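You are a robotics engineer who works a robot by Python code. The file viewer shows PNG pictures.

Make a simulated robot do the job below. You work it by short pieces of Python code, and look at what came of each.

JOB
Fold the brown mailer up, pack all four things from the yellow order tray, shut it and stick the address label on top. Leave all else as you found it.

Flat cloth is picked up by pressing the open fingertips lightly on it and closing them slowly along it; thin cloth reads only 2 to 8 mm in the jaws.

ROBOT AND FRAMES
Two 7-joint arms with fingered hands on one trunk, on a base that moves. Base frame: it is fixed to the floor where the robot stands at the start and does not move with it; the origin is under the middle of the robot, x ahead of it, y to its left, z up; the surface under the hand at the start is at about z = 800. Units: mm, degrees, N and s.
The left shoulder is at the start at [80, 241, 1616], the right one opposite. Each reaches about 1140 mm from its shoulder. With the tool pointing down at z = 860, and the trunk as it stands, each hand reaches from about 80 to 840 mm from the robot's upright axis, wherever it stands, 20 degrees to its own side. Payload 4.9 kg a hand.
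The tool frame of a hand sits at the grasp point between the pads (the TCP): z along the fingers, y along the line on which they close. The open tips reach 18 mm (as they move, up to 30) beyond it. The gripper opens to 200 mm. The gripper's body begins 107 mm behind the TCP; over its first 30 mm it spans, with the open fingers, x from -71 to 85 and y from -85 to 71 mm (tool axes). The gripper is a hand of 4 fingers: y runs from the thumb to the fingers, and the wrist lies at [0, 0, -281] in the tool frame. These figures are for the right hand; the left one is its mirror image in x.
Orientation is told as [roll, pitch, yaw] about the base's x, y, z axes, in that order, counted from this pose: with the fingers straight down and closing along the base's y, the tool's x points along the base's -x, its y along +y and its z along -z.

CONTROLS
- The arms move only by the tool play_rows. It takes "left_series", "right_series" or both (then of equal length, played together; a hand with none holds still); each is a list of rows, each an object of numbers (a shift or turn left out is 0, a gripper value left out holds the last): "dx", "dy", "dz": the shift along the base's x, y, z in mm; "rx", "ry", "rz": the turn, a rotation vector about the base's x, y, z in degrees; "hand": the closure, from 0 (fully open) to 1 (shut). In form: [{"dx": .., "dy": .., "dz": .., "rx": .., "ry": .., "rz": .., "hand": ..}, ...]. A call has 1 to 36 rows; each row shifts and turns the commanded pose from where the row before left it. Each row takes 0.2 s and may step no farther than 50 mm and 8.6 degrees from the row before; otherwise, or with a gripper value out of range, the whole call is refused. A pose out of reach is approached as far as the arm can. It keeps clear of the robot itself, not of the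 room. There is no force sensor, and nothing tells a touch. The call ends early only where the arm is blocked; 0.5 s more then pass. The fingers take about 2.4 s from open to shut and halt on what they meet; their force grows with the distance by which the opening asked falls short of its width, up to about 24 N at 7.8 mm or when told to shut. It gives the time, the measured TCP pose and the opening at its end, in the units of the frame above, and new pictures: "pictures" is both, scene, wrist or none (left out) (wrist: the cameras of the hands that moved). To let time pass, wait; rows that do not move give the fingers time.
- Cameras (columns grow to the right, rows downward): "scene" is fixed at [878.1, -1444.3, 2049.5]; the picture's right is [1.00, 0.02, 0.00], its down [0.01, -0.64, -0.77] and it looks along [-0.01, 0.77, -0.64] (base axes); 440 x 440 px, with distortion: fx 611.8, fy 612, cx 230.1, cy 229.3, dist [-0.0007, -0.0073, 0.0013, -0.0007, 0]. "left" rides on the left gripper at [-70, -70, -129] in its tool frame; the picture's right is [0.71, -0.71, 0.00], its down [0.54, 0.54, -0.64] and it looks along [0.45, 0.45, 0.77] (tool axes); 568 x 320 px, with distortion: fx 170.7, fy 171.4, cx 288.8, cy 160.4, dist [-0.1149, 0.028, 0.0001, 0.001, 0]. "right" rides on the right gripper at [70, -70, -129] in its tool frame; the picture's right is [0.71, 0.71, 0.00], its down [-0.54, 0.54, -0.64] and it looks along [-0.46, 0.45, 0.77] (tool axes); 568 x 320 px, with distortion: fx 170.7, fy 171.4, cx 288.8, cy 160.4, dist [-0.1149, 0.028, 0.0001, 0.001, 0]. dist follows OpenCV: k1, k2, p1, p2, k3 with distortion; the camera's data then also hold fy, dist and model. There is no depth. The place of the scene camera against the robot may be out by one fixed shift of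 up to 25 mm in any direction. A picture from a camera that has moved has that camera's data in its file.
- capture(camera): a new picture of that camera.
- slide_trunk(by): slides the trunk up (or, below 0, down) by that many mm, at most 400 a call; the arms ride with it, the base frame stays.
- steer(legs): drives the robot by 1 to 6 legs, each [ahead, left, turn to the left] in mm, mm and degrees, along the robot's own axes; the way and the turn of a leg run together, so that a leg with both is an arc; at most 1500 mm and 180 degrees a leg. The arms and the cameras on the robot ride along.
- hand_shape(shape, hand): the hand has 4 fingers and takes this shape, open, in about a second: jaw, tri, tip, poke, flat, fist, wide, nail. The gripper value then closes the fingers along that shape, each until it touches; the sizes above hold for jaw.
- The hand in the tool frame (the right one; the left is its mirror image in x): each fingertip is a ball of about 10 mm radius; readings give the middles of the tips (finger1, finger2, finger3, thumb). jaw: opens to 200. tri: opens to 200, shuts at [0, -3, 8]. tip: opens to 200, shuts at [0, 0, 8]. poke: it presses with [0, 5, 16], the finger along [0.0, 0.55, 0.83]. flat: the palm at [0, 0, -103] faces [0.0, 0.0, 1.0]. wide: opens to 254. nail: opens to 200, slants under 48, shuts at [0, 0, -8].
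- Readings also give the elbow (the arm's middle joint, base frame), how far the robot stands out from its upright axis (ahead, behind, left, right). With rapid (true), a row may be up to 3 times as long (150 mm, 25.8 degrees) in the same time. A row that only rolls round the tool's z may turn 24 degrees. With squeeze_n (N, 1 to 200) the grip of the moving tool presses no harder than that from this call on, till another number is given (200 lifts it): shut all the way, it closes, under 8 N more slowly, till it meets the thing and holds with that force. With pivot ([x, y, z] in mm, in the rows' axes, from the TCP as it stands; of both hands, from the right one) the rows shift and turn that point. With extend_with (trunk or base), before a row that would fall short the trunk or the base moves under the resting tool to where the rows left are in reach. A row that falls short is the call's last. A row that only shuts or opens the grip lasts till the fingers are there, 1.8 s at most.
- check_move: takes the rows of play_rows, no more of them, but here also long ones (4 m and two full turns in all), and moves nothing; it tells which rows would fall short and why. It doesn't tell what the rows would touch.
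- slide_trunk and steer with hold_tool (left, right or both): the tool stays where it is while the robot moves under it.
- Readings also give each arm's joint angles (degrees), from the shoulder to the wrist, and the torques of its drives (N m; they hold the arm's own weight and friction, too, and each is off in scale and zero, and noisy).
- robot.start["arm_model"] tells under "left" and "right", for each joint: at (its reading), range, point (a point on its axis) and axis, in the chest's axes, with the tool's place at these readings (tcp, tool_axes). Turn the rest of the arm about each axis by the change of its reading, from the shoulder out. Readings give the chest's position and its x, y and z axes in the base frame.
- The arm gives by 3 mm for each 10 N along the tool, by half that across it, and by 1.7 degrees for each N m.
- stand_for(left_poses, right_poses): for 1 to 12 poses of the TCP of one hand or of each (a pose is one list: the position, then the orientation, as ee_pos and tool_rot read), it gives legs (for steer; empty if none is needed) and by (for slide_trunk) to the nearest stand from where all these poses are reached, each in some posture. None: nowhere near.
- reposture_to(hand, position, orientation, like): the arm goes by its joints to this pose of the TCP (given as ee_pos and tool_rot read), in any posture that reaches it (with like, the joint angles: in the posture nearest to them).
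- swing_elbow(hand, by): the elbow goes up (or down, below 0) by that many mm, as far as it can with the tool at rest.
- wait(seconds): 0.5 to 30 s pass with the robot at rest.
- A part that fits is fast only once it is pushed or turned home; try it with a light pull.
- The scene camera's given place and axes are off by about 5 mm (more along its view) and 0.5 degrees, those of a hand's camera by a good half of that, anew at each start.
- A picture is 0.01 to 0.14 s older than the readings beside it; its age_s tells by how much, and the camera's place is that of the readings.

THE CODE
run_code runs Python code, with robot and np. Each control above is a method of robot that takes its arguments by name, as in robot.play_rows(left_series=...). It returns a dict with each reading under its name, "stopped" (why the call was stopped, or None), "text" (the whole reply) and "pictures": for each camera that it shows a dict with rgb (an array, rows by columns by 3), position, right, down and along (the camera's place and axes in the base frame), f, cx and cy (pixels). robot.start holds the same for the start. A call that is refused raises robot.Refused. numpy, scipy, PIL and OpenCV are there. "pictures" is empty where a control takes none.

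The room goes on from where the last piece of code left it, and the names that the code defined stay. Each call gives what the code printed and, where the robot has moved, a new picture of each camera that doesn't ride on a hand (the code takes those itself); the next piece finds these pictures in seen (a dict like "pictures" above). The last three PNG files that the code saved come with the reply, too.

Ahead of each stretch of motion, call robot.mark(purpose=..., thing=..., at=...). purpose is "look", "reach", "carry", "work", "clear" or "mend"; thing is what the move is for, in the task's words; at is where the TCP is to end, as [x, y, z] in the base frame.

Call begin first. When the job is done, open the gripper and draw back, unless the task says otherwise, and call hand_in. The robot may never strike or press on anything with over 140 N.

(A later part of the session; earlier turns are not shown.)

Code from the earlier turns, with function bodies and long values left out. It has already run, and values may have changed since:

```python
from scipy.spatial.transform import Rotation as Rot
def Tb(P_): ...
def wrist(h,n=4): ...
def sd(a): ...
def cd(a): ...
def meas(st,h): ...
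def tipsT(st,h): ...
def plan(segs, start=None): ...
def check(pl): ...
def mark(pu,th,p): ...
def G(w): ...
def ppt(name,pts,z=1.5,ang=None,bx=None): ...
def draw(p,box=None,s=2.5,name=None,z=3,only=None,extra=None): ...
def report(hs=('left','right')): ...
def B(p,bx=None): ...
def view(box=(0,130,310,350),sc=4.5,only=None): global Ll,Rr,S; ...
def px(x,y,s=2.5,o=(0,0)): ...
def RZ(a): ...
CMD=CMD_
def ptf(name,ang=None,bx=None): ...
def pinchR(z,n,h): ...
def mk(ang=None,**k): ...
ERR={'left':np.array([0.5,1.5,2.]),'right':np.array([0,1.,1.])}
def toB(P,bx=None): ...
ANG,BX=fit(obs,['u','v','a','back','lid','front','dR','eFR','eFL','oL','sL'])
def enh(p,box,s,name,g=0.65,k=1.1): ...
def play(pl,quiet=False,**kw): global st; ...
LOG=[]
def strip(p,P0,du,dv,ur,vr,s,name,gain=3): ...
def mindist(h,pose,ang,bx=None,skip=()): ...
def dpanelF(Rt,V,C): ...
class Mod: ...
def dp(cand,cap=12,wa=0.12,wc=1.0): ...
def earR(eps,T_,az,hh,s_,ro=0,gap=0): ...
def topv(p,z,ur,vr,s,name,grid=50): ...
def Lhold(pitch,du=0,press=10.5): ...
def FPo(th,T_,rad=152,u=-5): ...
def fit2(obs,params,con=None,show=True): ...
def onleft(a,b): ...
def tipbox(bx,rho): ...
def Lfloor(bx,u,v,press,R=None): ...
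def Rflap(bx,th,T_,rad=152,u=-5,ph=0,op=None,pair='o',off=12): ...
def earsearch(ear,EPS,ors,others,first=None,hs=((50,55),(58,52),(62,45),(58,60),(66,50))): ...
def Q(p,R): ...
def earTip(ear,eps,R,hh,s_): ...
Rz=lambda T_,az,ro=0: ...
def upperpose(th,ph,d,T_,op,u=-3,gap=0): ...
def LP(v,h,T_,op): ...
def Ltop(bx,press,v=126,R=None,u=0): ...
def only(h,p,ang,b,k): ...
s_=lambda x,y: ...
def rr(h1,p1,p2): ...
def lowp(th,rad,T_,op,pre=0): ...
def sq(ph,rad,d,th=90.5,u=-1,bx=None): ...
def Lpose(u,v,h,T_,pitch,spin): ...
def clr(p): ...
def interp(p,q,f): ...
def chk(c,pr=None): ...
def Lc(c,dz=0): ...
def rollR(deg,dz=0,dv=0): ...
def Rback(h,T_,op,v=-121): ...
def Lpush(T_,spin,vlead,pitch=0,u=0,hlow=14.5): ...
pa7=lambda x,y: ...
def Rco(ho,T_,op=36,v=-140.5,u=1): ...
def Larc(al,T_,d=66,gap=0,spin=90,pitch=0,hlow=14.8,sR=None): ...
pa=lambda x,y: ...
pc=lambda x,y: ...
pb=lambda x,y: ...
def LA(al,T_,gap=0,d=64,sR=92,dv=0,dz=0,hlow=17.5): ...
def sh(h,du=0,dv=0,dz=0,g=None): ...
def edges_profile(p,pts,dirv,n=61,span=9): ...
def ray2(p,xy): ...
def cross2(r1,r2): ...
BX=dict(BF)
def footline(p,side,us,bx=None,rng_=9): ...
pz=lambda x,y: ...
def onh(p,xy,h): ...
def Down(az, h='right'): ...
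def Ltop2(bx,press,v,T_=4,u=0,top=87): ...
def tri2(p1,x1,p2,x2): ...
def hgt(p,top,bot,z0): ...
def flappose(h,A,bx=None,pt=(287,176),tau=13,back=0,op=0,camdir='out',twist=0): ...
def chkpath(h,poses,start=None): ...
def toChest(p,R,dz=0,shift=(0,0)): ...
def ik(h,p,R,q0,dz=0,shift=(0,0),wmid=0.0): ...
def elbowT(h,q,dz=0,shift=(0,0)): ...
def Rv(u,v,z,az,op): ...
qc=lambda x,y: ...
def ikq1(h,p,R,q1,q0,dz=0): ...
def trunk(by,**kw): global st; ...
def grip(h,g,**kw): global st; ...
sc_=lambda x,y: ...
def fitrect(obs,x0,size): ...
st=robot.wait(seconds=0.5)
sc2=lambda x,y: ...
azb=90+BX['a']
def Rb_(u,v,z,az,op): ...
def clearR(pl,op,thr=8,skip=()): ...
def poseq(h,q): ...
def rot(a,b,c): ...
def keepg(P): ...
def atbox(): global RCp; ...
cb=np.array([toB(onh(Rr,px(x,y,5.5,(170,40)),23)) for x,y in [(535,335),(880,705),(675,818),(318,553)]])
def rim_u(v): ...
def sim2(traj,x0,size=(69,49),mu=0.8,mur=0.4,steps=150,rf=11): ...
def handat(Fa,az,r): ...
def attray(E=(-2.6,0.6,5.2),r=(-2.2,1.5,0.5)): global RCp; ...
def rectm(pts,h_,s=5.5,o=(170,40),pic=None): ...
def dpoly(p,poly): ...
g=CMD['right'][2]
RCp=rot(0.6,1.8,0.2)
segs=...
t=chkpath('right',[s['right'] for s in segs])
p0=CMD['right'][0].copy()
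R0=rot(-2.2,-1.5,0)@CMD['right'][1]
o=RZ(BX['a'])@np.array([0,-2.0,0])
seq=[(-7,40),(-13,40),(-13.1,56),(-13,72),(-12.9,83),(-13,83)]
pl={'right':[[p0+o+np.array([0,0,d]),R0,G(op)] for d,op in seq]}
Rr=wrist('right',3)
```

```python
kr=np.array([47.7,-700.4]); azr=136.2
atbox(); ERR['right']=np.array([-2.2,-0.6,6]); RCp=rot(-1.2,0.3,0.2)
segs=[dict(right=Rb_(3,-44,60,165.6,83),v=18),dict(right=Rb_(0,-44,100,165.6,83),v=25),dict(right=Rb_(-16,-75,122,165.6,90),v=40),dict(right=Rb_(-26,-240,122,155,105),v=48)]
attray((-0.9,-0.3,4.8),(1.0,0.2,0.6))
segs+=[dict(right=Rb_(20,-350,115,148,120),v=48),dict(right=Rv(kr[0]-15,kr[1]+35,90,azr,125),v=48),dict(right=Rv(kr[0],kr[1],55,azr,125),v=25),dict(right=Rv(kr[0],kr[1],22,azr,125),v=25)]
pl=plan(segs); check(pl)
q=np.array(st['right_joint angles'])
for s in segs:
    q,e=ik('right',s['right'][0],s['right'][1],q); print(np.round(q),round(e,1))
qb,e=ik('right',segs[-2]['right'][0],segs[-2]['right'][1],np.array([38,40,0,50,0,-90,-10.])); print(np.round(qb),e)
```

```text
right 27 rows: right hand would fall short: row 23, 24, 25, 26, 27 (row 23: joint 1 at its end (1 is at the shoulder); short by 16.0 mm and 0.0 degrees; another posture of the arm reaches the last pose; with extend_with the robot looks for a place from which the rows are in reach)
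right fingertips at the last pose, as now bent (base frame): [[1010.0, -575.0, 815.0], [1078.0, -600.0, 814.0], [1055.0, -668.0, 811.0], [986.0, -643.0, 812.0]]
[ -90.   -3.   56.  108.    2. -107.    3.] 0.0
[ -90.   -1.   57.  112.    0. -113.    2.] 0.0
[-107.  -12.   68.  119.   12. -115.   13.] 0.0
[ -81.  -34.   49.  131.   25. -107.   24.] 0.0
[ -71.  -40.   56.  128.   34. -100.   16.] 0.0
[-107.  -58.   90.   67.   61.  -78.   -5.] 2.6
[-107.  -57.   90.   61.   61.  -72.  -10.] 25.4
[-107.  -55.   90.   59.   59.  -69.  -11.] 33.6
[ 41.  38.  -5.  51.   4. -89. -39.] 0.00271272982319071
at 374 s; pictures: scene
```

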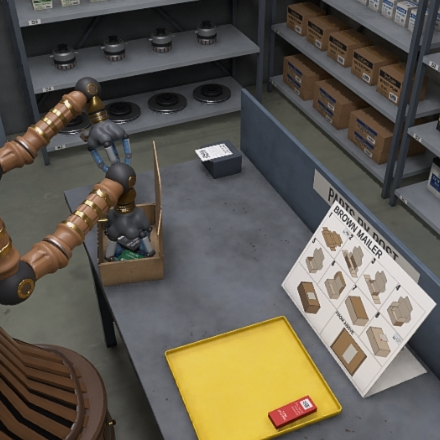

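```python
def jpath(qa,qb,n=11,op=120):
    for f in np.linspace(0,1,n):
        q=qa*(1-f)+qb*f; p,R=poseq('right',q)
        print(round(f,2),np.round(p),np.round(np.degrees(np.arccos(np.clip(-R[2,2],-1,1))),1),mindist('right',(p,R,G(op)),ANG,BX),np.round(elbowT('right',q)))
Pw=Rv(-170,-380,105,145,120)
qa,e=ik('right',Pw[0],Pw[1],np.array([-80,-42,60,120,40,-98,16.])); print(np.round(qa),e)
Pt=Rv(kr[0],kr[1],75,azr,125)
qb,e=ik('right',Pt[0],Pt[1],np.array([38,40,0,50,0,-90,-10.])); print(np.round(qb),e)
jpath(qa,qb)
for like in ([70,45,-40,50,25,-90,-30],[90,50,-60,50,40,-85,-30]):
    qb2,e=ik('right',Pt[0],Pt[1],np.array(like,float)); print(np.round(qb2),e); jpath(qa,qb2,7)
```

```text
[-77. -43.  62. 122.  39. -96.  17.] 0.0005024822825880518
[ 41.  38.  -5.  54.   4. -92. -38.] 0.0028300685110415665
0.0 [-171. -380.  110.] 0.9 (71.1, 'f3tip', 'tray') [-550. -552.  380.]
0.1 [-208. -364.   42.] 7.3 (16.6, 'f3tip', 'table') [-588. -489.  339.]
0.2 [-224. -329.  -10.] 13.0 (-10.5, 'f1tip', 'table') [-600. -421.  308.]
0.3 [-214. -288.  -45.] 17.5 (-10.5, 'f11', 'table') [-586. -356.  285.]
0.4 [-176. -256.  -63.] 20.5 (-10.5, 'f11', 'table') [-549. -305.  273.]
0.5 [-119. -248.  -66.] 21.8 (-10.5, 'f11', 'table') [-496. -273.  270.]
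0.6 [ -51. -271.  -55.] 21.2 (-10.5, 'f11', 'table') [-435. -265.  276.]
0.7 [  13. -331.  -34.] 18.8 (-10.5, 'f12', 'table') [-375. -283.  292.]
0.8 [  59. -428.   -4.] 14.5 (-10.5, 'f22', 'table') [-325. -325.  317.]
0.9 [  74. -554.   34.] 8.4 (-10.5, 'f3tip', 'tray') [-293. -385.  350.]
1.0 [  47. -701.   80.] 0.9 (42.1, 'f2tip', 'tray') [-283. -457.  390.]
[ 57.  42. -42.  54.  28. -89. -26.] 0.0006493284034170812
0.0 [-171. -380.  110.] 0.9 (71.1, 'f3tip', 'tray') [-550. -552.  380.]
0.17 [-246. -280.   -2.] 17.8 (-10.5, 'f22', 'table') [-605. -431.  313.]
0.33 [-211. -157.  -39.] 29.2 (-10.5, 'f12', 'base') [-573. -316.  276.]
0.5 [ -89. -109.  -24.] 33.5 (-29.0, 'body', 'dR') [-478. -259.  271.]
0.67 [  48. -189.   10.] 29.6 (-10.5, 'f31', 'table') [-372. -286.  294.]
0.83 [ 119. -400.   43.] 18.2 (-10.5, 'f3tip', 'tray') [-307. -385.  342.]
1.0 [  47. -701.   80.] 0.9 (42.1, 'f2tip', 'tray') [-319. -517.  409.]
[ 64.  48. -62.  54.  42. -84. -20.] 0.002135527640270789
0.0 [-171. -380.  110.] 0.9 (71.1, 'f3tip', 'tray') [-550. -552.  380.]
0.17 [-254. -238.   -2.] 21.7 (-10.5, 'f22', 'table') [-605. -421.  309.]
0.33 [-204.  -82.  -17.] 35.7 (-10.5, 'f21', 'base') [-562. -302.  273.]
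0.5 [-65. -26.  20.] 40.5 (-38.4, 'wrist', 'lid') [-456. -252.  273.]
0.67 [  81. -117.   57.] 35.3 (1.0, 'f3tip', 'table') [-346. -295.  304.]
0.83 [ 148. -357.   69.] 21.2 (-10.5, 'f20', 'sign') [-293. -413.  360.]
1.0 [  47. -701.   80.] 0.9 (42.1, 'f2tip', 'tray') [-331. -554.  435.]
at 374 s; pictures: none, as the robot has not moved
```

```python
for u,v,z in [(-150,-380,70),(-130,-400,70),(-120,-420,70),(-120,-420,90),(-110,-440,80),(-100,-450,80)]:
    P=Rv(u,v,z,140,120)
    q,e=ik('right',P[0],P[1],np.array([20,-8,0,115,0,-105,-10.])); q2,e2=ik('right',P[0],P[1],np.array([-85,-45,68,110,42,-90,16.]))
    print((u,v,z),np.round(q),round(e,1),np.round(elbowT('right',q)),np.round(q2),round(e2,1),np.round(elbowT('right',q2)))
Pt=Rv(kr[0],kr[1],22,azr,125)
for dz,shf in [(0,(0,0)),(-50,(0,0)),(-100,(0,0)),(0,(0,-60)),(0,(0,-100)),(0,(30,-60))]:
    q,e=ik('right',Pt[0],Pt[1],np.array([-105,-55,90,65,59,-72,-10.]),dz=dz,shift=shf); print(dz,shf,np.round(q),round(e,1))
```

```text
(-150, -380, 70) [  18.   -8.    0.  115.    1. -108.  -24.] 0.0 [-533. -253.  269.] [-81. -44.  62. 115.  39. -91.  22.] 0.0 [-527. -555.  381.]
(-130, -400, 70) [  20.   -4.    1.  112.    1. -108.  -26.] 0.0 [-509. -261.  269.] [-83. -44.  66. 112.  40. -90.  20.] 0.0 [-515. -558.  383.]
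(-120, -420, 70) [  21.   -2.    2.  110.    1. -108.  -28.] 0.0 [-494. -268.  270.] [-84. -44.  68. 110.  41. -90.  18.] 0.0 [-510. -562.  388.]
(-120, -420, 90) [  21.   -2.    2.  112.    1. -111.  -28.] 0.0 [-490. -270.  270.] [-84. -45.  69. 112.  43. -92.  18.] 0.0 [-509. -567.  392.]
(-110, -440, 80) [  22.    0.    2.  109.    1. -109.  -30.] 0.0 [-477. -276.  271.] [-85. -45.  71. 109.  43. -90.  16.] 0.0 [-504. -570.  395.]
(-100, -450, 80) [  23.    2.    2.  107.    1. -109.  -31.] 0.0 [-465. -282.  273.] [-87. -46.  72. 107.  44. -90.  15.] 0.0 [-497. -572.  397.]
0 (0, 0) [-107.  -55.   90.   59.   59.  -69.  -11.] 33.6
-50 (0, 0) [-107.  -58.   90.   62.   62.  -73.  -10.] 21.6
-100 (0, 0) [-107.  -62.   90.   65.   65.  -77.   -8.] 11.7
0 (0, -60) [-107.  -52.   90.   65.   55.  -72.   -5.] 25.1
0 (0, -100) [-107.  -50.   90.   69.   53.  -74.   -1.] 21.9
0 (30, -60) [-107.  -52.   90.   64.   56.  -74.   -6.] 3.9
at 374 s; pictures: none, as the robot has not moved
```

```python
segs=segs[:4]
attray((-2,0.3,5.2),(-0.5,1.2,0.4))
segs+=[dict(right=Rv(-135,-405,90,142,122),v=48)]
pl=plan(segs)
print([ (i,mindist('right',(p[0]-ERR['right'],RCp.T@p[1],p[2]),ANG,BX)) for i,p in enumerate(pl['right']) if mindist('right',(p[0]-ERR['right'],RCp.T@p[1],p[2]),ANG,BX)[0]<20])
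t=chkpath('right',[s['right'] for s in segs]); print(t)
if 'every row' in t:
    mark('reach','red box from the order tray',[-135,-405,90])
    if play(pl,quiet=True):
        report(('right',)); e0=Tb(st['right_elbow']); print(e0)
        st=robot.swing_elbow(hand='right',by=float(266-e0[2])); LOG.append(st['text']); print(st['stopped'],st['t']); report(('right',)); print(Tb(st['right_elbow']))
        attray((-0.9,-0.3,4.8),(1.0,0.2,0.6))
        pl=plan([dict(right=Rv(kr[0]-15,kr[1]+30,80,azr,125),v=48),dict(right=Rv(kr[0],kr[1],55,azr,125),v=22),dict(right=Rv(kr[0],kr[1],22,azr,125),v=25)]); check(pl)
```

```text
[(0, (9.0, 'th1', 'iR')), (1, (15.1, 'th1', 'iR'))]
every row is in reach
right 
right pos [-134.9 -403.9   90. ] err [ 2.1  0.8 -5.2] rot [ 1.5 -1.  -0.5] w 120.6 F [-0.9  0.  -0. ] 
   q [-72.9, -31.4, 69.1, 114.9, 30.7, -100.8, 6.2] tips [[70.7, -0.1, 7.7], [-0.1, 70.0, 8.2], [-71.1, -0.1, 8.1], [-0.2, -70.2, 7.4]]
[-544.2 -479.9  325.8]
None 380.0
right pos [-134.8 -403.    89.6] err [ 2.2  1.7 -5.6] rot [ 1.5 -1.1 -0.5] w 120.9 F [-0.4  0.   1.2] 
   q [-41.1, -9.4, 56.1, 114.9, 9.3, -109.6, -18.8] tips [[70.7, -0.1, 7.7], [-0.1, 70.0, 8.2], [-71.1, -0.1, 8.1], [-0.2, -70.2, 7.4]]
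[-528.2 -317.4  271. ]
right 11 rows: every row is in reach
right fingertips at the last pose, as now bent (base frame): [[1002.0, -558.0, 815.0], [1095.0, -591.0, 814.0], [1063.0, -685.0, 810.0], [969.0, -651.0, 811.0]]
at 380 s; pictures: scene
```

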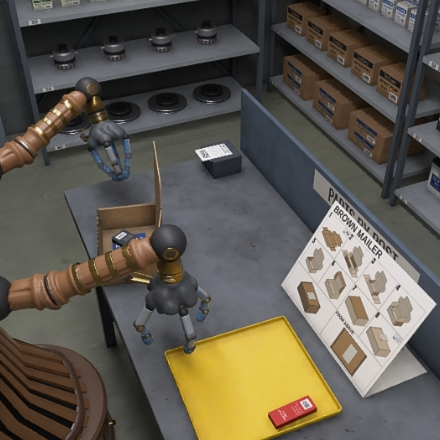

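```python
pl=plan([dict(right=Rv(kr[0]-15,kr[1]+30,80,azr,125),v=48),dict(right=Rv(kr[0],kr[1],55,azr,125),v=22)])
print(min(mindist('right',(p[0]-ERR['right'],RCp.T@p[1],p[2]),ANG,BX) for p in pl['right']))
mark('reach','red box from the order tray',[kr[0],kr[1],55])
play(pl,quiet=True); report(('right',))
print([np.round(t,1) for t in tipsT(st,'right')]); print(np.degrees(Rot.from_matrix(meas(st,'right')[1]@Down(azr).T).as_rotvec()))
Rr=wrist('right',3); enh(Rr,(170,40,400,220),5.5,'b.png')
```

```text
(17.5, 'f1tip', 'tray')
right pos [  47.8 -701.2   53.1] err [ 1.  -0.5 -6.7] rot [ 1.4 -1.2 -0.4] w 123.3 F [ 0.3 -0.2 -1.5] 
   q [16.9, 44.7, 52.8, 51.3, -31.9, -84.8, -57.7] tips [[72.1, 0.2, 7.6], [-0.3, 71.4, 8.4], [-72.0, -0.1, 7.6], [-0.3, -71.8, 7.6]]
[array([  46.3, -628.9,   48.5]), array([ 119.3, -699.4,   46.1]), array([  49.7, -772.8,   42.5]), array([ -23.8, -703. ,   44.1])]
[ 2.4 -1.   0.2]
at 382 s; pictures: scene, b.png
```

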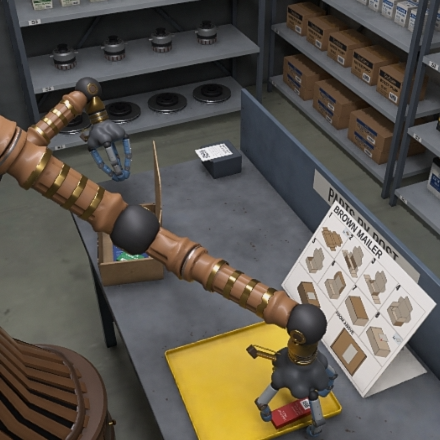

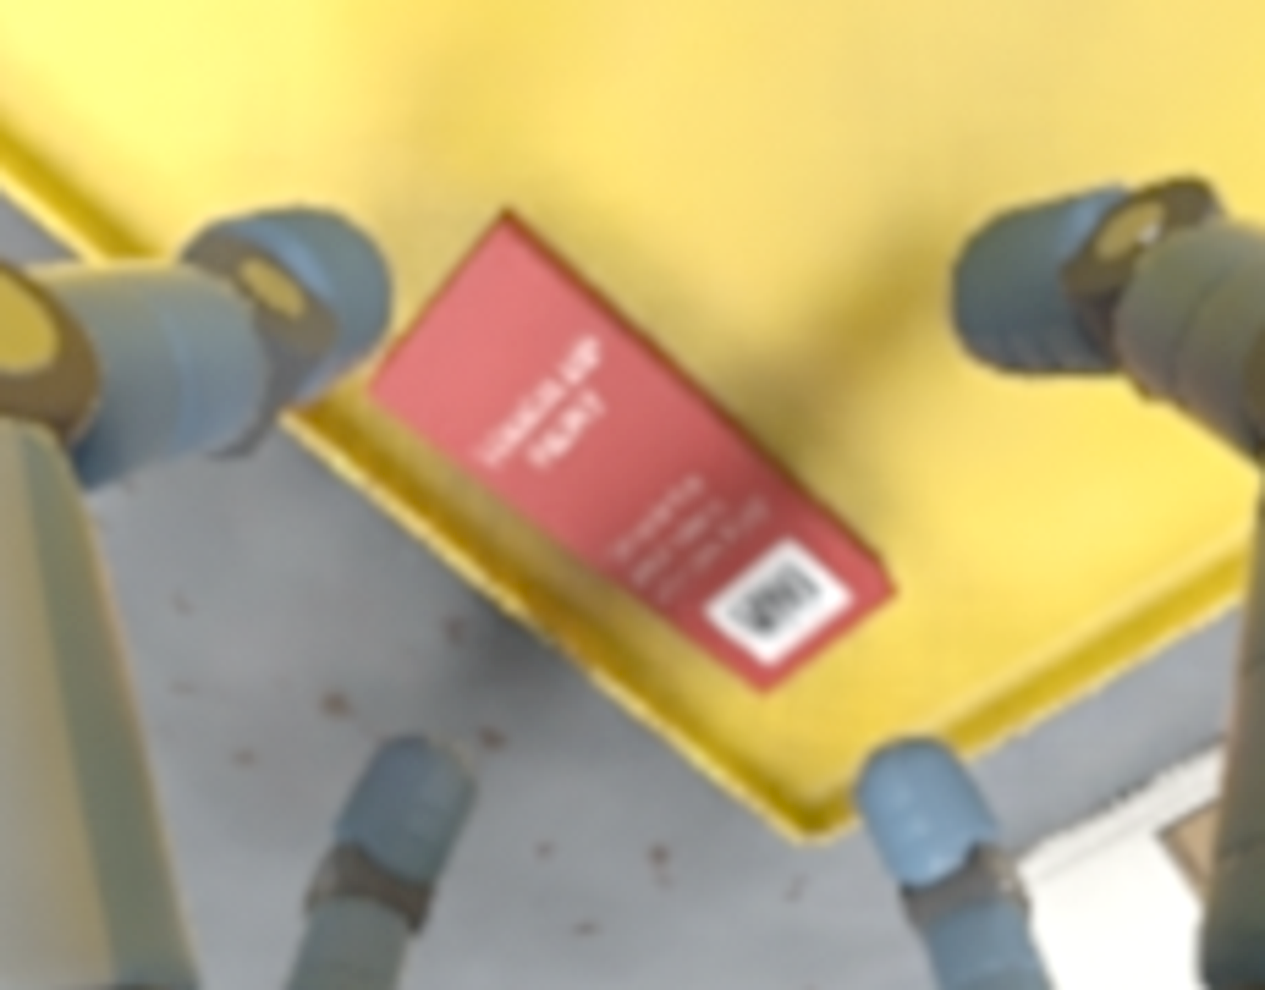

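```python
for h_ in (9,12,15): c=rectm([(509,220),(899,594),(765,695),(364,391)],h_)
print([np.round(onh(Rr,px(x,y,5.5,(170,40)),14),1) for x,y in [(0,183),(285,420),(500,597),(600,680),(808,838)]])
```

```text
9 [[-7.2, -681.0], [107.1, -678.4], [108.3, -719.1], [-6.3, -724.1]] [  50.5 -700.7    9. ] [114.4, 40.7, 114.7, 43.1] 1.9
12 [[-7.5, -680.3], [104.8, -677.8], [106.0, -717.8], [-6.6, -722.7]] [  49.2 -699.6   12. ] [112.4, 40.0, 112.7, 42.3] 1.9
15 [[-7.8, -679.6], [102.6, -677.1], [103.7, -716.4], [-6.9, -721.2]] [  47.9 -698.6   15. ] [110.4, 39.3, 110.7, 41.6] 1.9
[array([ -74. , -734.4,   14. ]), array([ -14.2, -736.9,   14. ]), array([  41.8, -739.2,   14. ]), array([  73.3, -740.8,   14. ]), array([ 152.9, -741.3,   14. ])]
at 382 s; pictures: none, as the robot has not moved
```

```python
kr=np.array([48.5,-702.3]); azr=136.8
attray((-1.6,0.5,6.2),(-1.1,1.2,0.4))
mark('reach','red box from the order tray',[kr[0],kr[1],22])
pl=plan([dict(right=Rv(kr[0],kr[1],30,azr,128),v=14),dict(right=Rv(kr[0],kr[1],21.8,azr,128),v=6)])
play(pl,quiet=True); report(('right',))
print([np.round(t,1) for t in tipsT(st,'right')])
Rr=wrist('right',3); enh(Rr,(170,40,400,220),5.5,'b.png')
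```

```text
right pos [  47.6 -701.7   23. ] err [ 0.7  0.1 -5. ] rot [ 1.4 -1.4 -0.7] w 126.5 F [-1.2 -0.4 -4.5] 
   q [18.3, 44.2, 51.4, 46.3, -33.2, -79.6, -55.2] tips [[72.6, -0.1, 8.3], [-0.3, 73.0, 7.7], [-73.4, 0.0, 8.5], [0.5, -72.9, 8.7]]
[array([  45.6, -629.1,   15.1]), array([ 120.6, -700. ,   15.6]), array([  49.6, -775. ,   14.1]), array([ -25.2, -703.1,   14. ])]
at 384 s; pictures: scene, b.png
```

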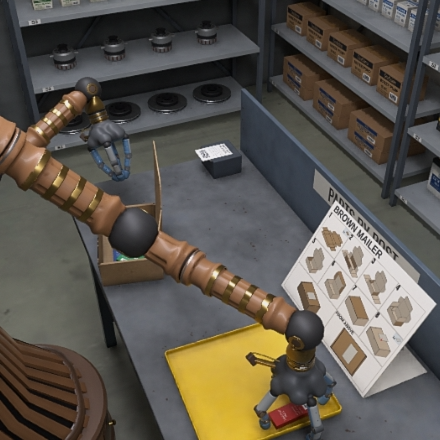

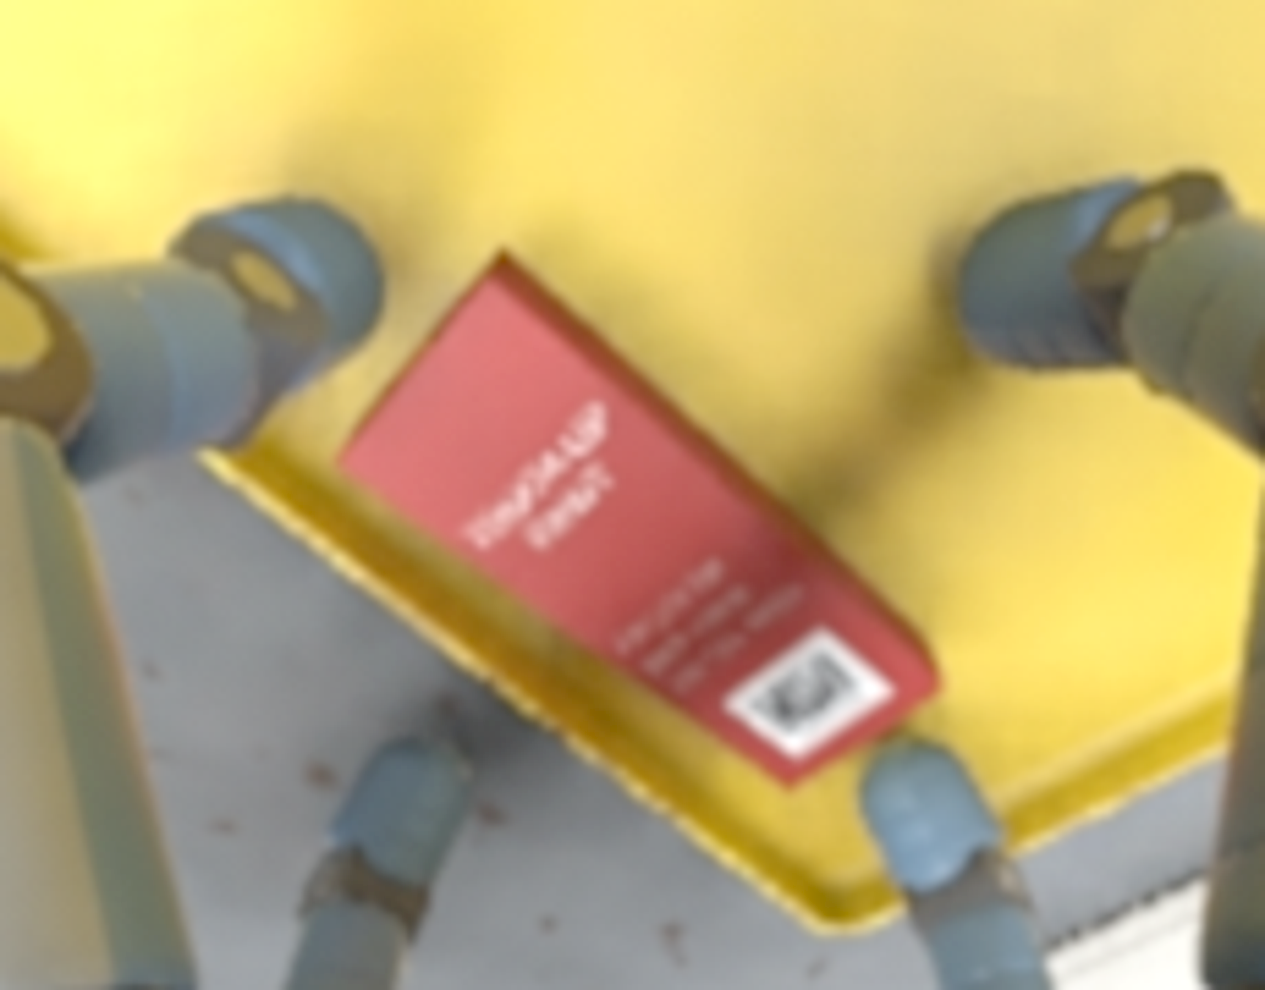

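```python
mark('carry','red box from the order tray',[kr[0],kr[1],55])
p0=CMD['right'][0].copy(); R0=CMD['right'][1]
seq=[((0,0,0.6),113),((0,0,0.7),101),((0,0,0.6),100),((0,0,0.7),100),((0,0,3.5),100),((0,0,12),100),((0,0,25),100),((0,0,35),100)]
pl={'right':[[p0+np.array(d),R0,G(o)] for d,o in seq]}
play(pl,quiet=True,squeeze_n=12); report(('right',))
print([np.round(t,1) for t in tipsT(st,'right')])
Rr=wrist('right',3); enh(Rr,(170,40,400,220),5.5,'b.png')
```

```text
right pos [  47.3 -701.8   56.3] err [ 0.4  0.  -6.7] rot [ 1.2 -1.2 -0.7] w 100.4 F [-0.7  0.3 -0.3] 
   q [15.8, 43.6, 51.1, 53.2, -32.5, -85.1, -56.4] tips [[56.0, 0.1, 7.9], [0.1, 63.0, 8.5], [-56.1, -0.2, 8.0], [0.1, -63.2, 9.1]]
[array([  45.9, -645.8,   48.5]), array([ 110.3, -700. ,   47.8]), array([  48.7, -757.8,   48.2]), array([ -15.8, -703.4,   47.2])]
at 387 s; pictures: scene, b.png
```

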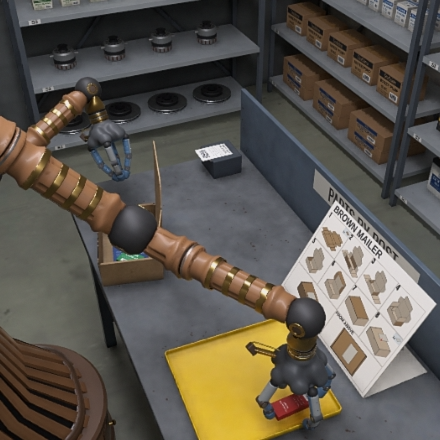

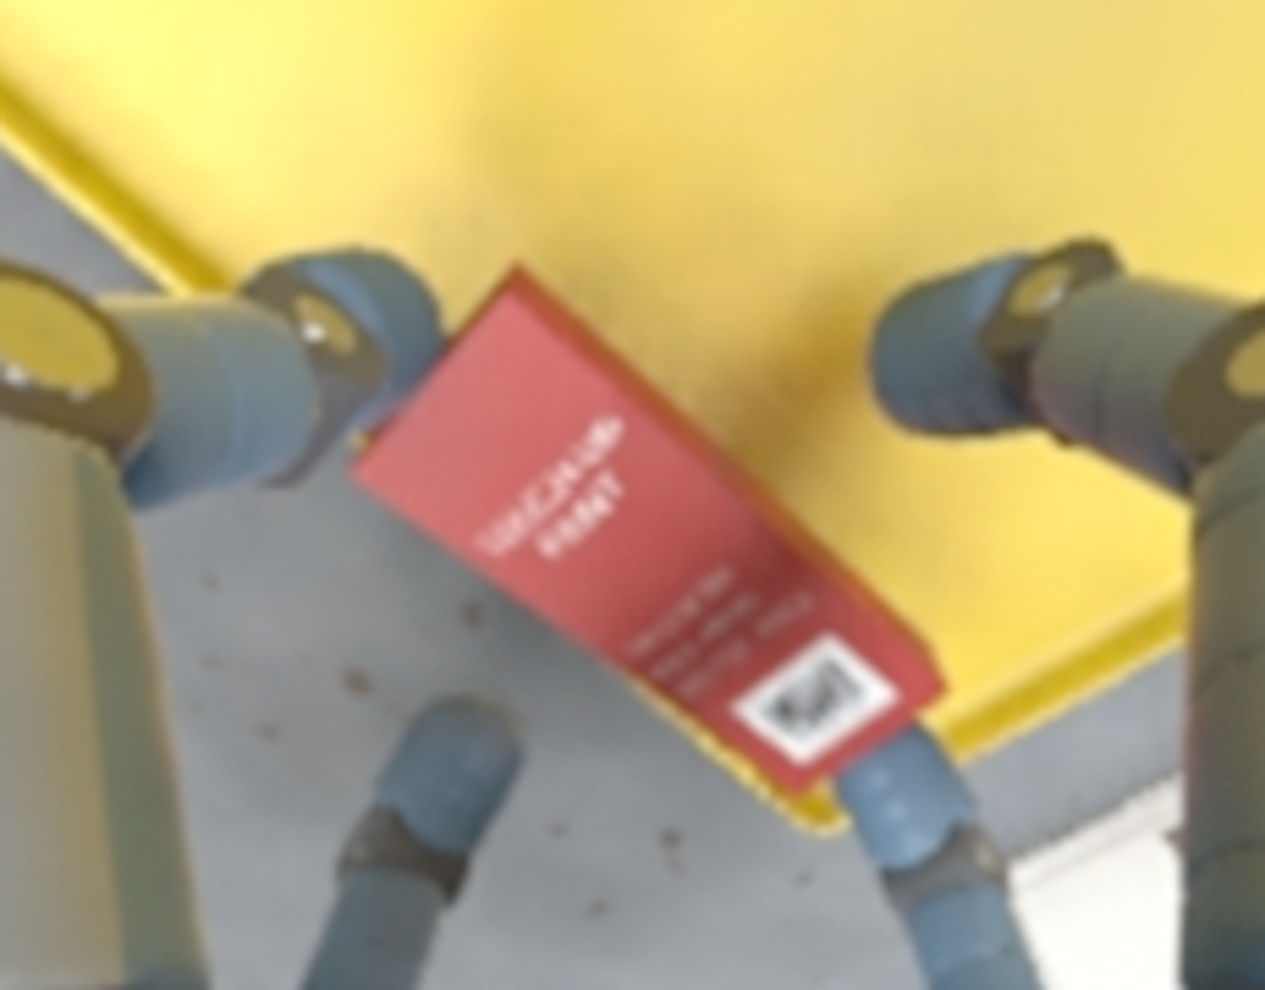

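```python
def tuckpose(h,A,phi,a=48,v=0,op=0,back=0,cam='side',yaw=0,bx=None):
    bx=bx or BX; s=1 if h=='left' else -1
    p=ppt('tuck',[(336+a,v)],1.5,A,bx)[0]; Rb=RZ(bx['a']+yaw)
    z=Rb@np.array([cd(phi),0,-sd(phi)])
    c={'side':Rb@np.array([0,s,0.]),'in':Rb@np.array([0,-s,0.]),'up':Rb@np.array([sd(phi),0,cd(phi)])}[cam]
    R=pinchR(z,c,h); return (p-z*(7+back),R,G(op) if op>0 else 1.0)
def flap2(h,A,pt=(292,178),tau=35,lag=0,back=0,op=0,cam='edge',bx=None):
    s=1 if h=='left' else -1; k='dL' if h=='left' else 'dR'
    Rp,t=ptf(k,A,bx or BX); n=Rp[:,2]   # n: inner face normal
    z0=Rp@np.array([-cd(tau),-s*sd(tau),0]); z=z0*cd(lag)+n*sd(lag)
    e=Rp@np.array([-sd(tau),s*cd(tau),0])
    c={'edge':e,'out':-n,'-edge':-e}[cam]
    R=pinchR(z,c,h); p=Rp@np.array([pt[0],s*pt[1],1.5])+t-z*(7+back)
    return (p,R,G(op) if op>0 else 1.0)
qn={'left':np.array([0,10,0,90,0,-60,0.]),'right':np.array([0,10,0,90,0,-60,0.])}
def ikm(h,P,dz,q0=None):
    best=None
    for q7 in ((-120,0,120) if q0 is None else (None,)):
        q=(qn[h].copy() if q0 is None else q0.copy())
        if q7 is not None: q[6]=q7
        q,e=ik(h,P[0],P[1],q,dz=dz,wmid=3)
        if best is None or e<best[1]-0.5: best=(q,e)
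    return best
for dz in (130,200):
  for h in ('left','right'):
    for cam in ('side','up'):
        q=None; out=[]
        for th,phi in ((0,60),(25,28),(105,22)):
            P=tuckpose(h,mk(tuck=th),phi,cam=cam); q,e=ikm(h,P,dz,q); out.append((np.round(q).astype(int).tolist(),round(e)))
        print(dz,h,cam,out)
for dz in (130,200):
  for h in ('left','right'):
    for cam in ('edge','out'):
        q=None; out=[]
        for fl,lid,lag in ((0,2,0),(50,2,10),(98,2,20),(98,28,20),(98,50,20)):
            P=flap2(h,mk(dL=fl,dR=fl,lid=lid,tuck=45),lag=lag,cam=cam); q,e=ikm(h,P,dz,q); out.append((np.round(q).astype(int).tolist(),round(e),mindist(h,P,mk(dL=fl,dR=fl,lid=lid,tuck=45),BX,skip=['dL','dR'])))
        print(dz,h,cam); [print('   ',o) for o in out]
```

```text
130 left side [([-15, -4, -15, 121, -9, -88, -121], 0), ([-18, -24, -14, 120, -28, -38, -110], 0), ([-7, -30, -19, 112, -41, -18, -101], 0)]
130 left up [([0, -4, -29, 121, -9, -87, 147], 0), ([15, -31, -32, 120, -13, -31, 132], 0), ([14, -35, -27, 112, -3, -12, 123], 0)]
130 right side [([-21, 2, -18, 115, -24, -97, -88], 0), ([-30, -11, -22, 110, -60, -73, -67], 0), ([-32, -13, -23, 100, -72, -70, -52], 0)]
130 right up [([29, 54, -109, 115, 20, -99, -121], 0), ([42, 28, -122, 110, -39, -100, -134], 0), ([44, 24, -129, 100, -49, -97, -126], 0)]
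200 left side [([-15, -7, -14, 113, -9, -78, -121], 0), ([-12, -24, -16, 110, -32, -28, -106], 0), ([8, -30, -24, 100, -41, -5, -105], 0)]
200 left up [([68, -40, -64, 113, -21, -66, 106], 0), ([31, -35, -36, 110, 9, -22, 103], 0), ([16, -32, -26, 100, 16, -4, 104], 0)]
200 right side [([-19, -1, -20, 108, -24, -88, -85], 0), ([-27, -11, -23, 100, -64, -67, -58], 0), ([-30, -11, -25, 88, -75, -67, -42], 0)]
200 right up [([71, -48, -68, 108, -46, -56, 141], 0), ([67, -60, -45, 100, -26, 4, 116], 0), ([60, -52, -43, 88, -1, 18, 100], 0)]
130 left edge
    ([50, 25, -59, 81, 56, -99, -136], 0, (41.0, 'f2tip', 'lid'))
    ([55, -3, -42, 104, 33, -99, -108], 0, (15.4, 'f20', 'tuck'))
    ([58, -26, -39, 118, 17, -80, -81], 0, (0.0, 'f20', 'tuck'))
    ([51, -36, -16, 109, 55, -62, -123], 0, (0.0, 'f20', 'tuck'))
    ([55, -31, -10, 85, 88, -71, -161], 0, (0.0, 'f20', 'tuck'))
130 left out
    ([34, 19, -34, 81, 45, -106, 128], 0, (41.0, 'f3tip', 'lid'))
    ([47, -3, -35, 104, 34, -99, 162], 0, (15.4, 'f30', 'tuck'))
    ([91, -46, -48, 118, 5, -85, 160], 0, (0.0, 'f30', 'tuck'))
    ([77, -42, -23, 109, 48, -77, 135], 0, (0.0, 'f30', 'tuck'))
    ([70, -32, -13, 85, 79, -80, 108], 0, (0.0, 'f30', 'tuck'))
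130 right edge
    ([-3, -5, 15, 107, 37, -100, -124], 0, (41.0, 'f2tip', 'lid'))
    ([4, -22, 0, 122, 26, -77, -78], 0, (15.4, 'f20', 'tuck'))
    ([23, -33, -28, 124, -7, -58, -31], 0, (0.0, 'f20', 'tuck'))
    ([20, -46, -23, 110, -15, -6, -32], 0, (0.0, 'f20', 'tuck'))
    ([24, -41, -21, 83, -11, 36, -42], 0, (0.0, 'f20', 'tuck'))
130 right out
    ([9, -5, 4, 107, 36, -101, 145], 0, (41.0, 'f3tip', 'lid'))
    ([79, -40, -42, 122, 9, -91, 152], 0, (15.4, 'f30', 'tuck'))
    ([84, -65, -35, 124, 6, -57, 169], 0, (0.0, 'f30', 'tuck'))
    ([45, -54, -23, 110, 67, -21, 141], 0, (0.0, 'f30', 'tuck'))
    ([63, -50, -13, 83, 112, -57, 81], 0, (0.0, 'f30', 'tuck'))
200 left edge
    ([35, 20, -38, 70, 46, -97, -147], 0, (41.0, 'f2tip', 'lid'))
    ([42, -3, -29, 95, 33, -90, -113], 0, (15.4, 'f20', 'tuck'))
    ([50, -23, -33, 108, 21, -70, -82], 0, (0.0, 'f20', 'tuck'))
    ([46, -31, -14, 97, 62, -55, -129], 0, (0.0, 'f20', 'tuck'))
    ([58, -24, -12, 68, 91, -72, -172], 0, (0.0, 'f20', 'tuck'))
200 left out
    ([11, 17, -3, 71, 33, -103, 116], 0, (41.0, 'f3tip', 'lid'))
    ([18, -2, -7, 95, 34, -90, 158], 0, (15.4, 'f30', 'tuck'))
    ([90, -42, -45, 108, 9, -78, 159], 0, (0.0, 'f30', 'tuck'))
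    ([76, -37, -22, 97, 52, -72, 129], 0, (0.0, 'f30', 'tuck'))
    ([72, -25, -15, 68, 82, -78, 98], 0, (0.0, 'f30', 'tuck'))
200 right edge
    ([1, -5, 11, 97, 36, -93, -130], 0, (41.0, 'f2tip', 'lid'))
    ([10, -22, -5, 112, 27, -70, -85], 0, (15.4, 'f20', 'tuck'))
    ([36, -36, -31, 114, -2, -48, -44], 0, (0.0, 'f20', 'tuck'))
    ([22, -41, -22, 98, -2, 2, -44], 0, (0.0, 'f20', 'tuck'))
    ([23, -32, -24, 66, -3, 45, -47], 0, (0.0, 'f20', 'tuck'))
200 right out
    ([12, -5, 1, 97, 35, -93, 139], 0, (41.0, 'f3tip', 'lid'))
    ([77, -37, -38, 112, 13, -83, 150], 0, (15.4, 'f30', 'tuck'))
    ([87, -61, -32, 114, 11, -52, 163], 0, (0.0, 'f30', 'tuck'))
    ([58, -52, -20, 98, 80, -31, 119], 0, (0.0, 'f30', 'tuck'))
    ([71, -42, -12, 66, 110, -65, 74], 0, (0.0, 'f30', 'tuck'))
at 387 s; pictures: none, as the robot has not moved
```

```python
mark('carry','red box from the order tray',[47,-702,186])
trunk(130); report()
atbox(); ERR['right']=np.array([-1.5,0,5.8]); RCp=rot(0.4,1.6,0.5)
segs=[dict(right=keepg(Rb_(20,-380,150,110,86)),v=48),dict(right=keepg(Rb_(-26,-235,132,92,86)),v=46),dict(right=keepg(Rb_(-24,-50,128,azb,86)),v=46),dict(right=keepg(Rb_(-8,15,120,azb,86)),v=35),dict(right=keepg(Rb_(-2,30,92,azb,86)),v=30),dict(right=keepg(Rb_(-2,31,60,azb,86)),v=18)]
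pl=plan(segs)
for i,p in enumerate(pl['right']):
    q=(p[0]-ERR['right'],RCp.T@p[1],G(106)); print(i,np.round(toB(q[0])),mindist('right',q,ANG,BX),rr(0,(*meas(st,'left'),CMD['left'][2]),q))
check(pl)
```

```text
trunk moved [  1.7  -0.9 129.3] None
left pos [-79.7 255.7 253.6] err [ 0.9 -1.6 -2.5] rot [-0.3  0.3 -0.3] w 0.0 F [-0.5  0.3  1. ] 
   q [68.5, -3.8, -43.5, 113.1, 27.7, -111.9, -117.5] tips [[-8.6, -1.1, 9.1], [0.5, 9.0, 8.9], [8.8, -0.6, 9.7], [0.2, -9.8, 8.8]]
right pos [  47.8 -702.6  185.8] err [-0.3  0.7 -6.5] rot [ 1.2 -1.1 -0.7] w 100.3 F [-0.2  0.2  0.2] 
   q [15.3, 44.2, 52.8, 53.1, -33.8, -84.7, -56.9] tips [[54.0, 0.5, 7.5], [0.1, 63.0, 8.5], [-53.1, -0.5, 7.0], [-0.6, -61.7, 8.0]]
0 [ 317. -614.  182.] (99.3, 'f20', 'sign') (784.2, 'f20', 'cam')
1 [ 280. -585.  178.] (128.2, 'f20', 'sign') (742.4, 'f20', 'cam')
2 [ 243. -555.  174.] (135.7, 'f1tip', 'tray') (701.4, 'f20', 'cam')
3 [ 206. -526.  170.] (131.9, 'f1tip', 'tray') (661.6, 'f20', 'cam')
4 [ 168. -497.  166.] (128.0, 'f1tip', 'tray') (623.0, 'f20', 'cam')
5 [ 131. -468.  162.] (124.1, 'f1tip', 'tray') (585.7, 'f20', 'cam')
6 [  94. -438.  158.] (120.8, 'f2tip', 'tray') (550.0, 'f20', 'cam')
7 [  57. -409.  154.] (116.6, 'f2tip', 'tray') (516.2, 'f20', 'cam')
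8 [  20. -380.  150.] (99.4, 'f10', 'dR') (484.5, 'f20', 'cam')
9 [   8. -344.  146.] (71.8, 'f10', 'dR') (444.7, 'f20', 'cam')
10 [  -3. -308.  141.] (52.4, 'f10', 'dR') (405.7, 'f20', 'cam')
11 [ -15. -271.  136.] (48.9, 'f10', 'dR') (367.4, 'f20', 'cam')
12 [ -26. -235.  132.] (52.1, 'f1tip', 'oR') (330.1, 'f20', 'cam')
13 [ -26. -198.  131.] (30.6, 'f1tip', 'sR') (291.9, 'f20', 'cam')
14 [ -25. -161.  130.] (27.3, 'thtip', 'sR') (254.3, 'f20', 'cam')
15 [ -25. -124.  130.] (27.0, 'f20', 'dR') (217.3, 'f20', 'cam')
16 [-24. -87. 129.] (25.8, 'f2tip', 'sR') (181.0, 'f20', 'cam')
17 [-24. -50. 128.] (30.8, 'f3tip', 'front') (145.5, 'f21', 'cam')
18 [-16. -18. 124.] (32.0, 'f3tip', 'front') (115.5, 'f21', 'cam')
19 [ -8.  15. 120.] (30.5, 'f10', 'lid') (85.6, 'f21', 'cam')
20 [ -5.  22. 106.] (26.8, 'f10', 'lid') (82.6, 'f21', 'cam')
21 [-2. 30. 92.] (23.0, 'f10', 'lid') (81.7, 'f21', 'cam')
22 [-2. 30. 76.] (22.2, 'f10', 'lid') (88.7, 'f22', 'cam')
23 [-2. 31. 60.] (20.1, 'f31', 'front') (95.8, 'f2tip', 'cam')
right 24 rows: every row is in reach
right fingertips at the last pose, as now bent (base frame): [[597.0, 24.0, 853.0], [617.0, -56.0, 852.0], [535.0, -63.0, 853.0], [515.0, 16.0, 852.0]]
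at 389 s; pictures: scene
```

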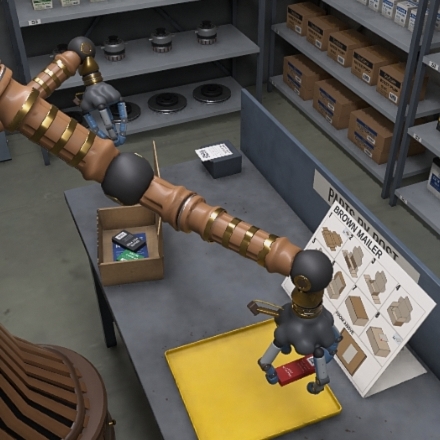

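```python
mark('carry','red box from the order tray',np.r_[B([-2,31,0])[:2],60])
play(pl,quiet=True); report(('right',))
print(toB(meas(st,'right')[0]),[np.round(toB(t),1) for t in tipsT(st,'right')]); print(np.degrees(Rot.from_matrix(meas(st,'right')[1]@Down(azb).T).as_rotvec()))
Rr=wrist('right',3); draw(Rr,name='b.png',z=1.5)
```

```text
right pos [-129.5   40.4   59.6] err [-0.3  2.3 -6.2] rot [-0.2 -1.5 -0.2] w 99.6 F [ 0.2  0.2 -0.1] 
   q [-34.4, 4.2, -4.0, 82.9, 0.3, -87.0, 97.3] tips [[54.1, 0.3, 8.3], [0.1, 63.0, 8.5], [-54.4, -0.3, 7.5], [-0.6, -61.7, 8.0]]
[-4.3 32.8 59.6] [array([33.9, 71.1, 51.3]), array([ 40.6, -11.4,  50.9]), array([-42.8,  -5.6,  52.1]), array([-48.6,  75.8,  51.8])]
[0.2 0.1 0.3]
at 396 s; pictures: scene, b.png
```

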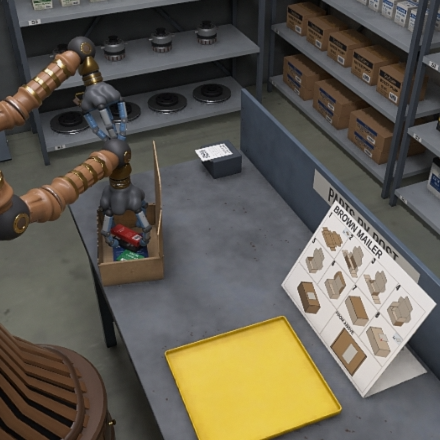

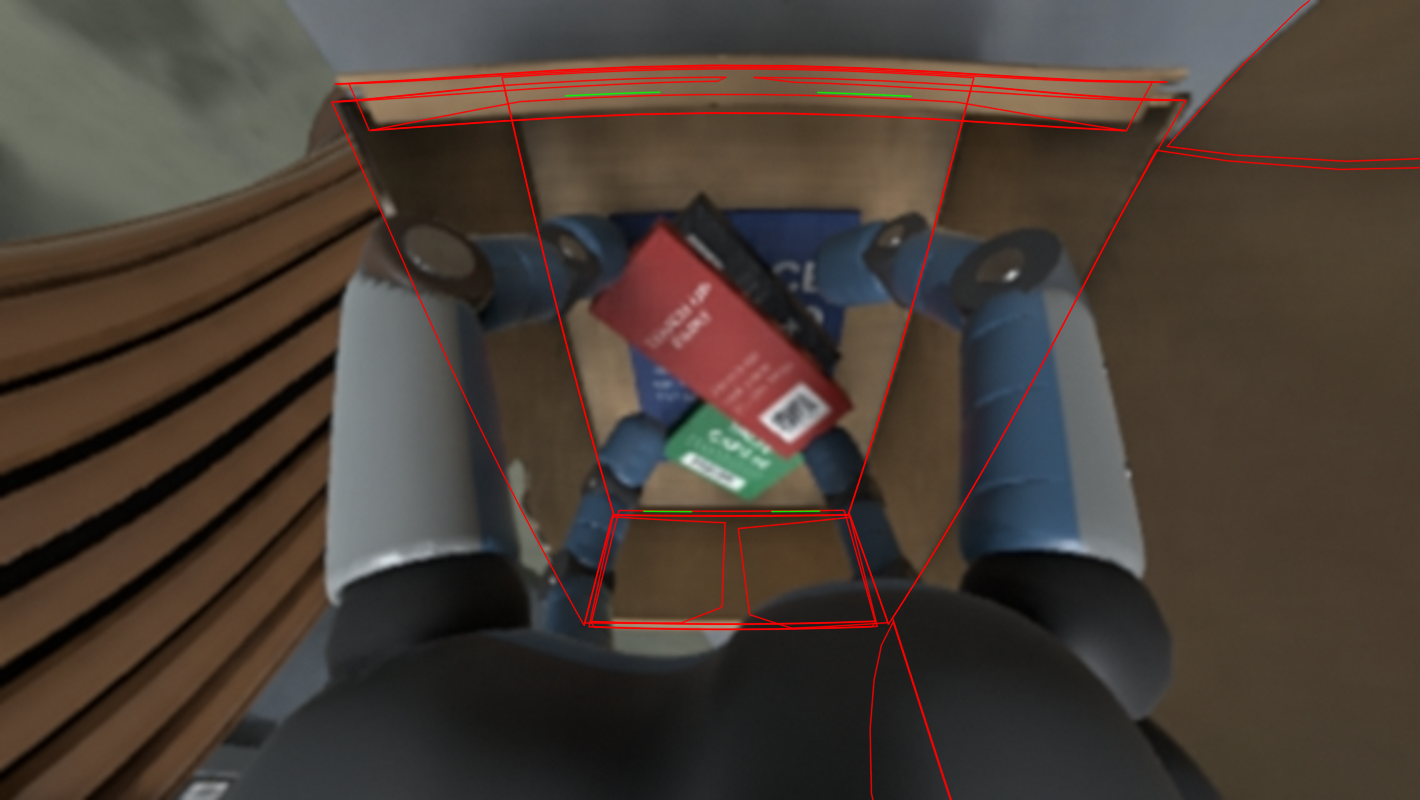

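```python
mark('carry','red box from the order tray',np.r_[B([-2,33,0])[:2],46])
p0=CMD['right'][0].copy(); R0=CMD['right'][1]
o=RZ(BX['a'])@np.array([2,0,0])
seq=[(-8,100),(-13.5,100),(-13.6,112),(-13.5,123),(-13.4,123)]
pl={'right':[[p0+o+np.array([0,0,d]),R0,G(op)] for d,op in seq]}
play(pl,quiet=True); report(('right',))
print(toB(meas(st,'right')[0]),[np.round(toB(t),1) for t in tipsT(st,'right')])
view((40,110,280,300),5.5)
```

```text
right pos [-126.5   39.1   47.5] err [ 0.7  1.6 -4.9] rot [-0.2 -1.5 -0.2] w 122.9 F [ 0.   0.3 -0.1] 
   q [-34.3, 4.7, -4.0, 80.4, 0.4, -85.0, 97.1] tips [[71.0, -1.2, 7.8], [0.8, 70.2, 8.5], [-71.1, -0.1, 8.1], [0.3, -71.0, 8.2]]
[-1.1 32.4 47.5] [array([47.9, 83.7, 39.7]), array([ 49.4, -16.4,  38.8]), array([-51.2, -18.1,  39.4]), array([-51.4,  82.5,  39.5])]
at 398 s; pictures: scene, a.png, b.png, c.png
```

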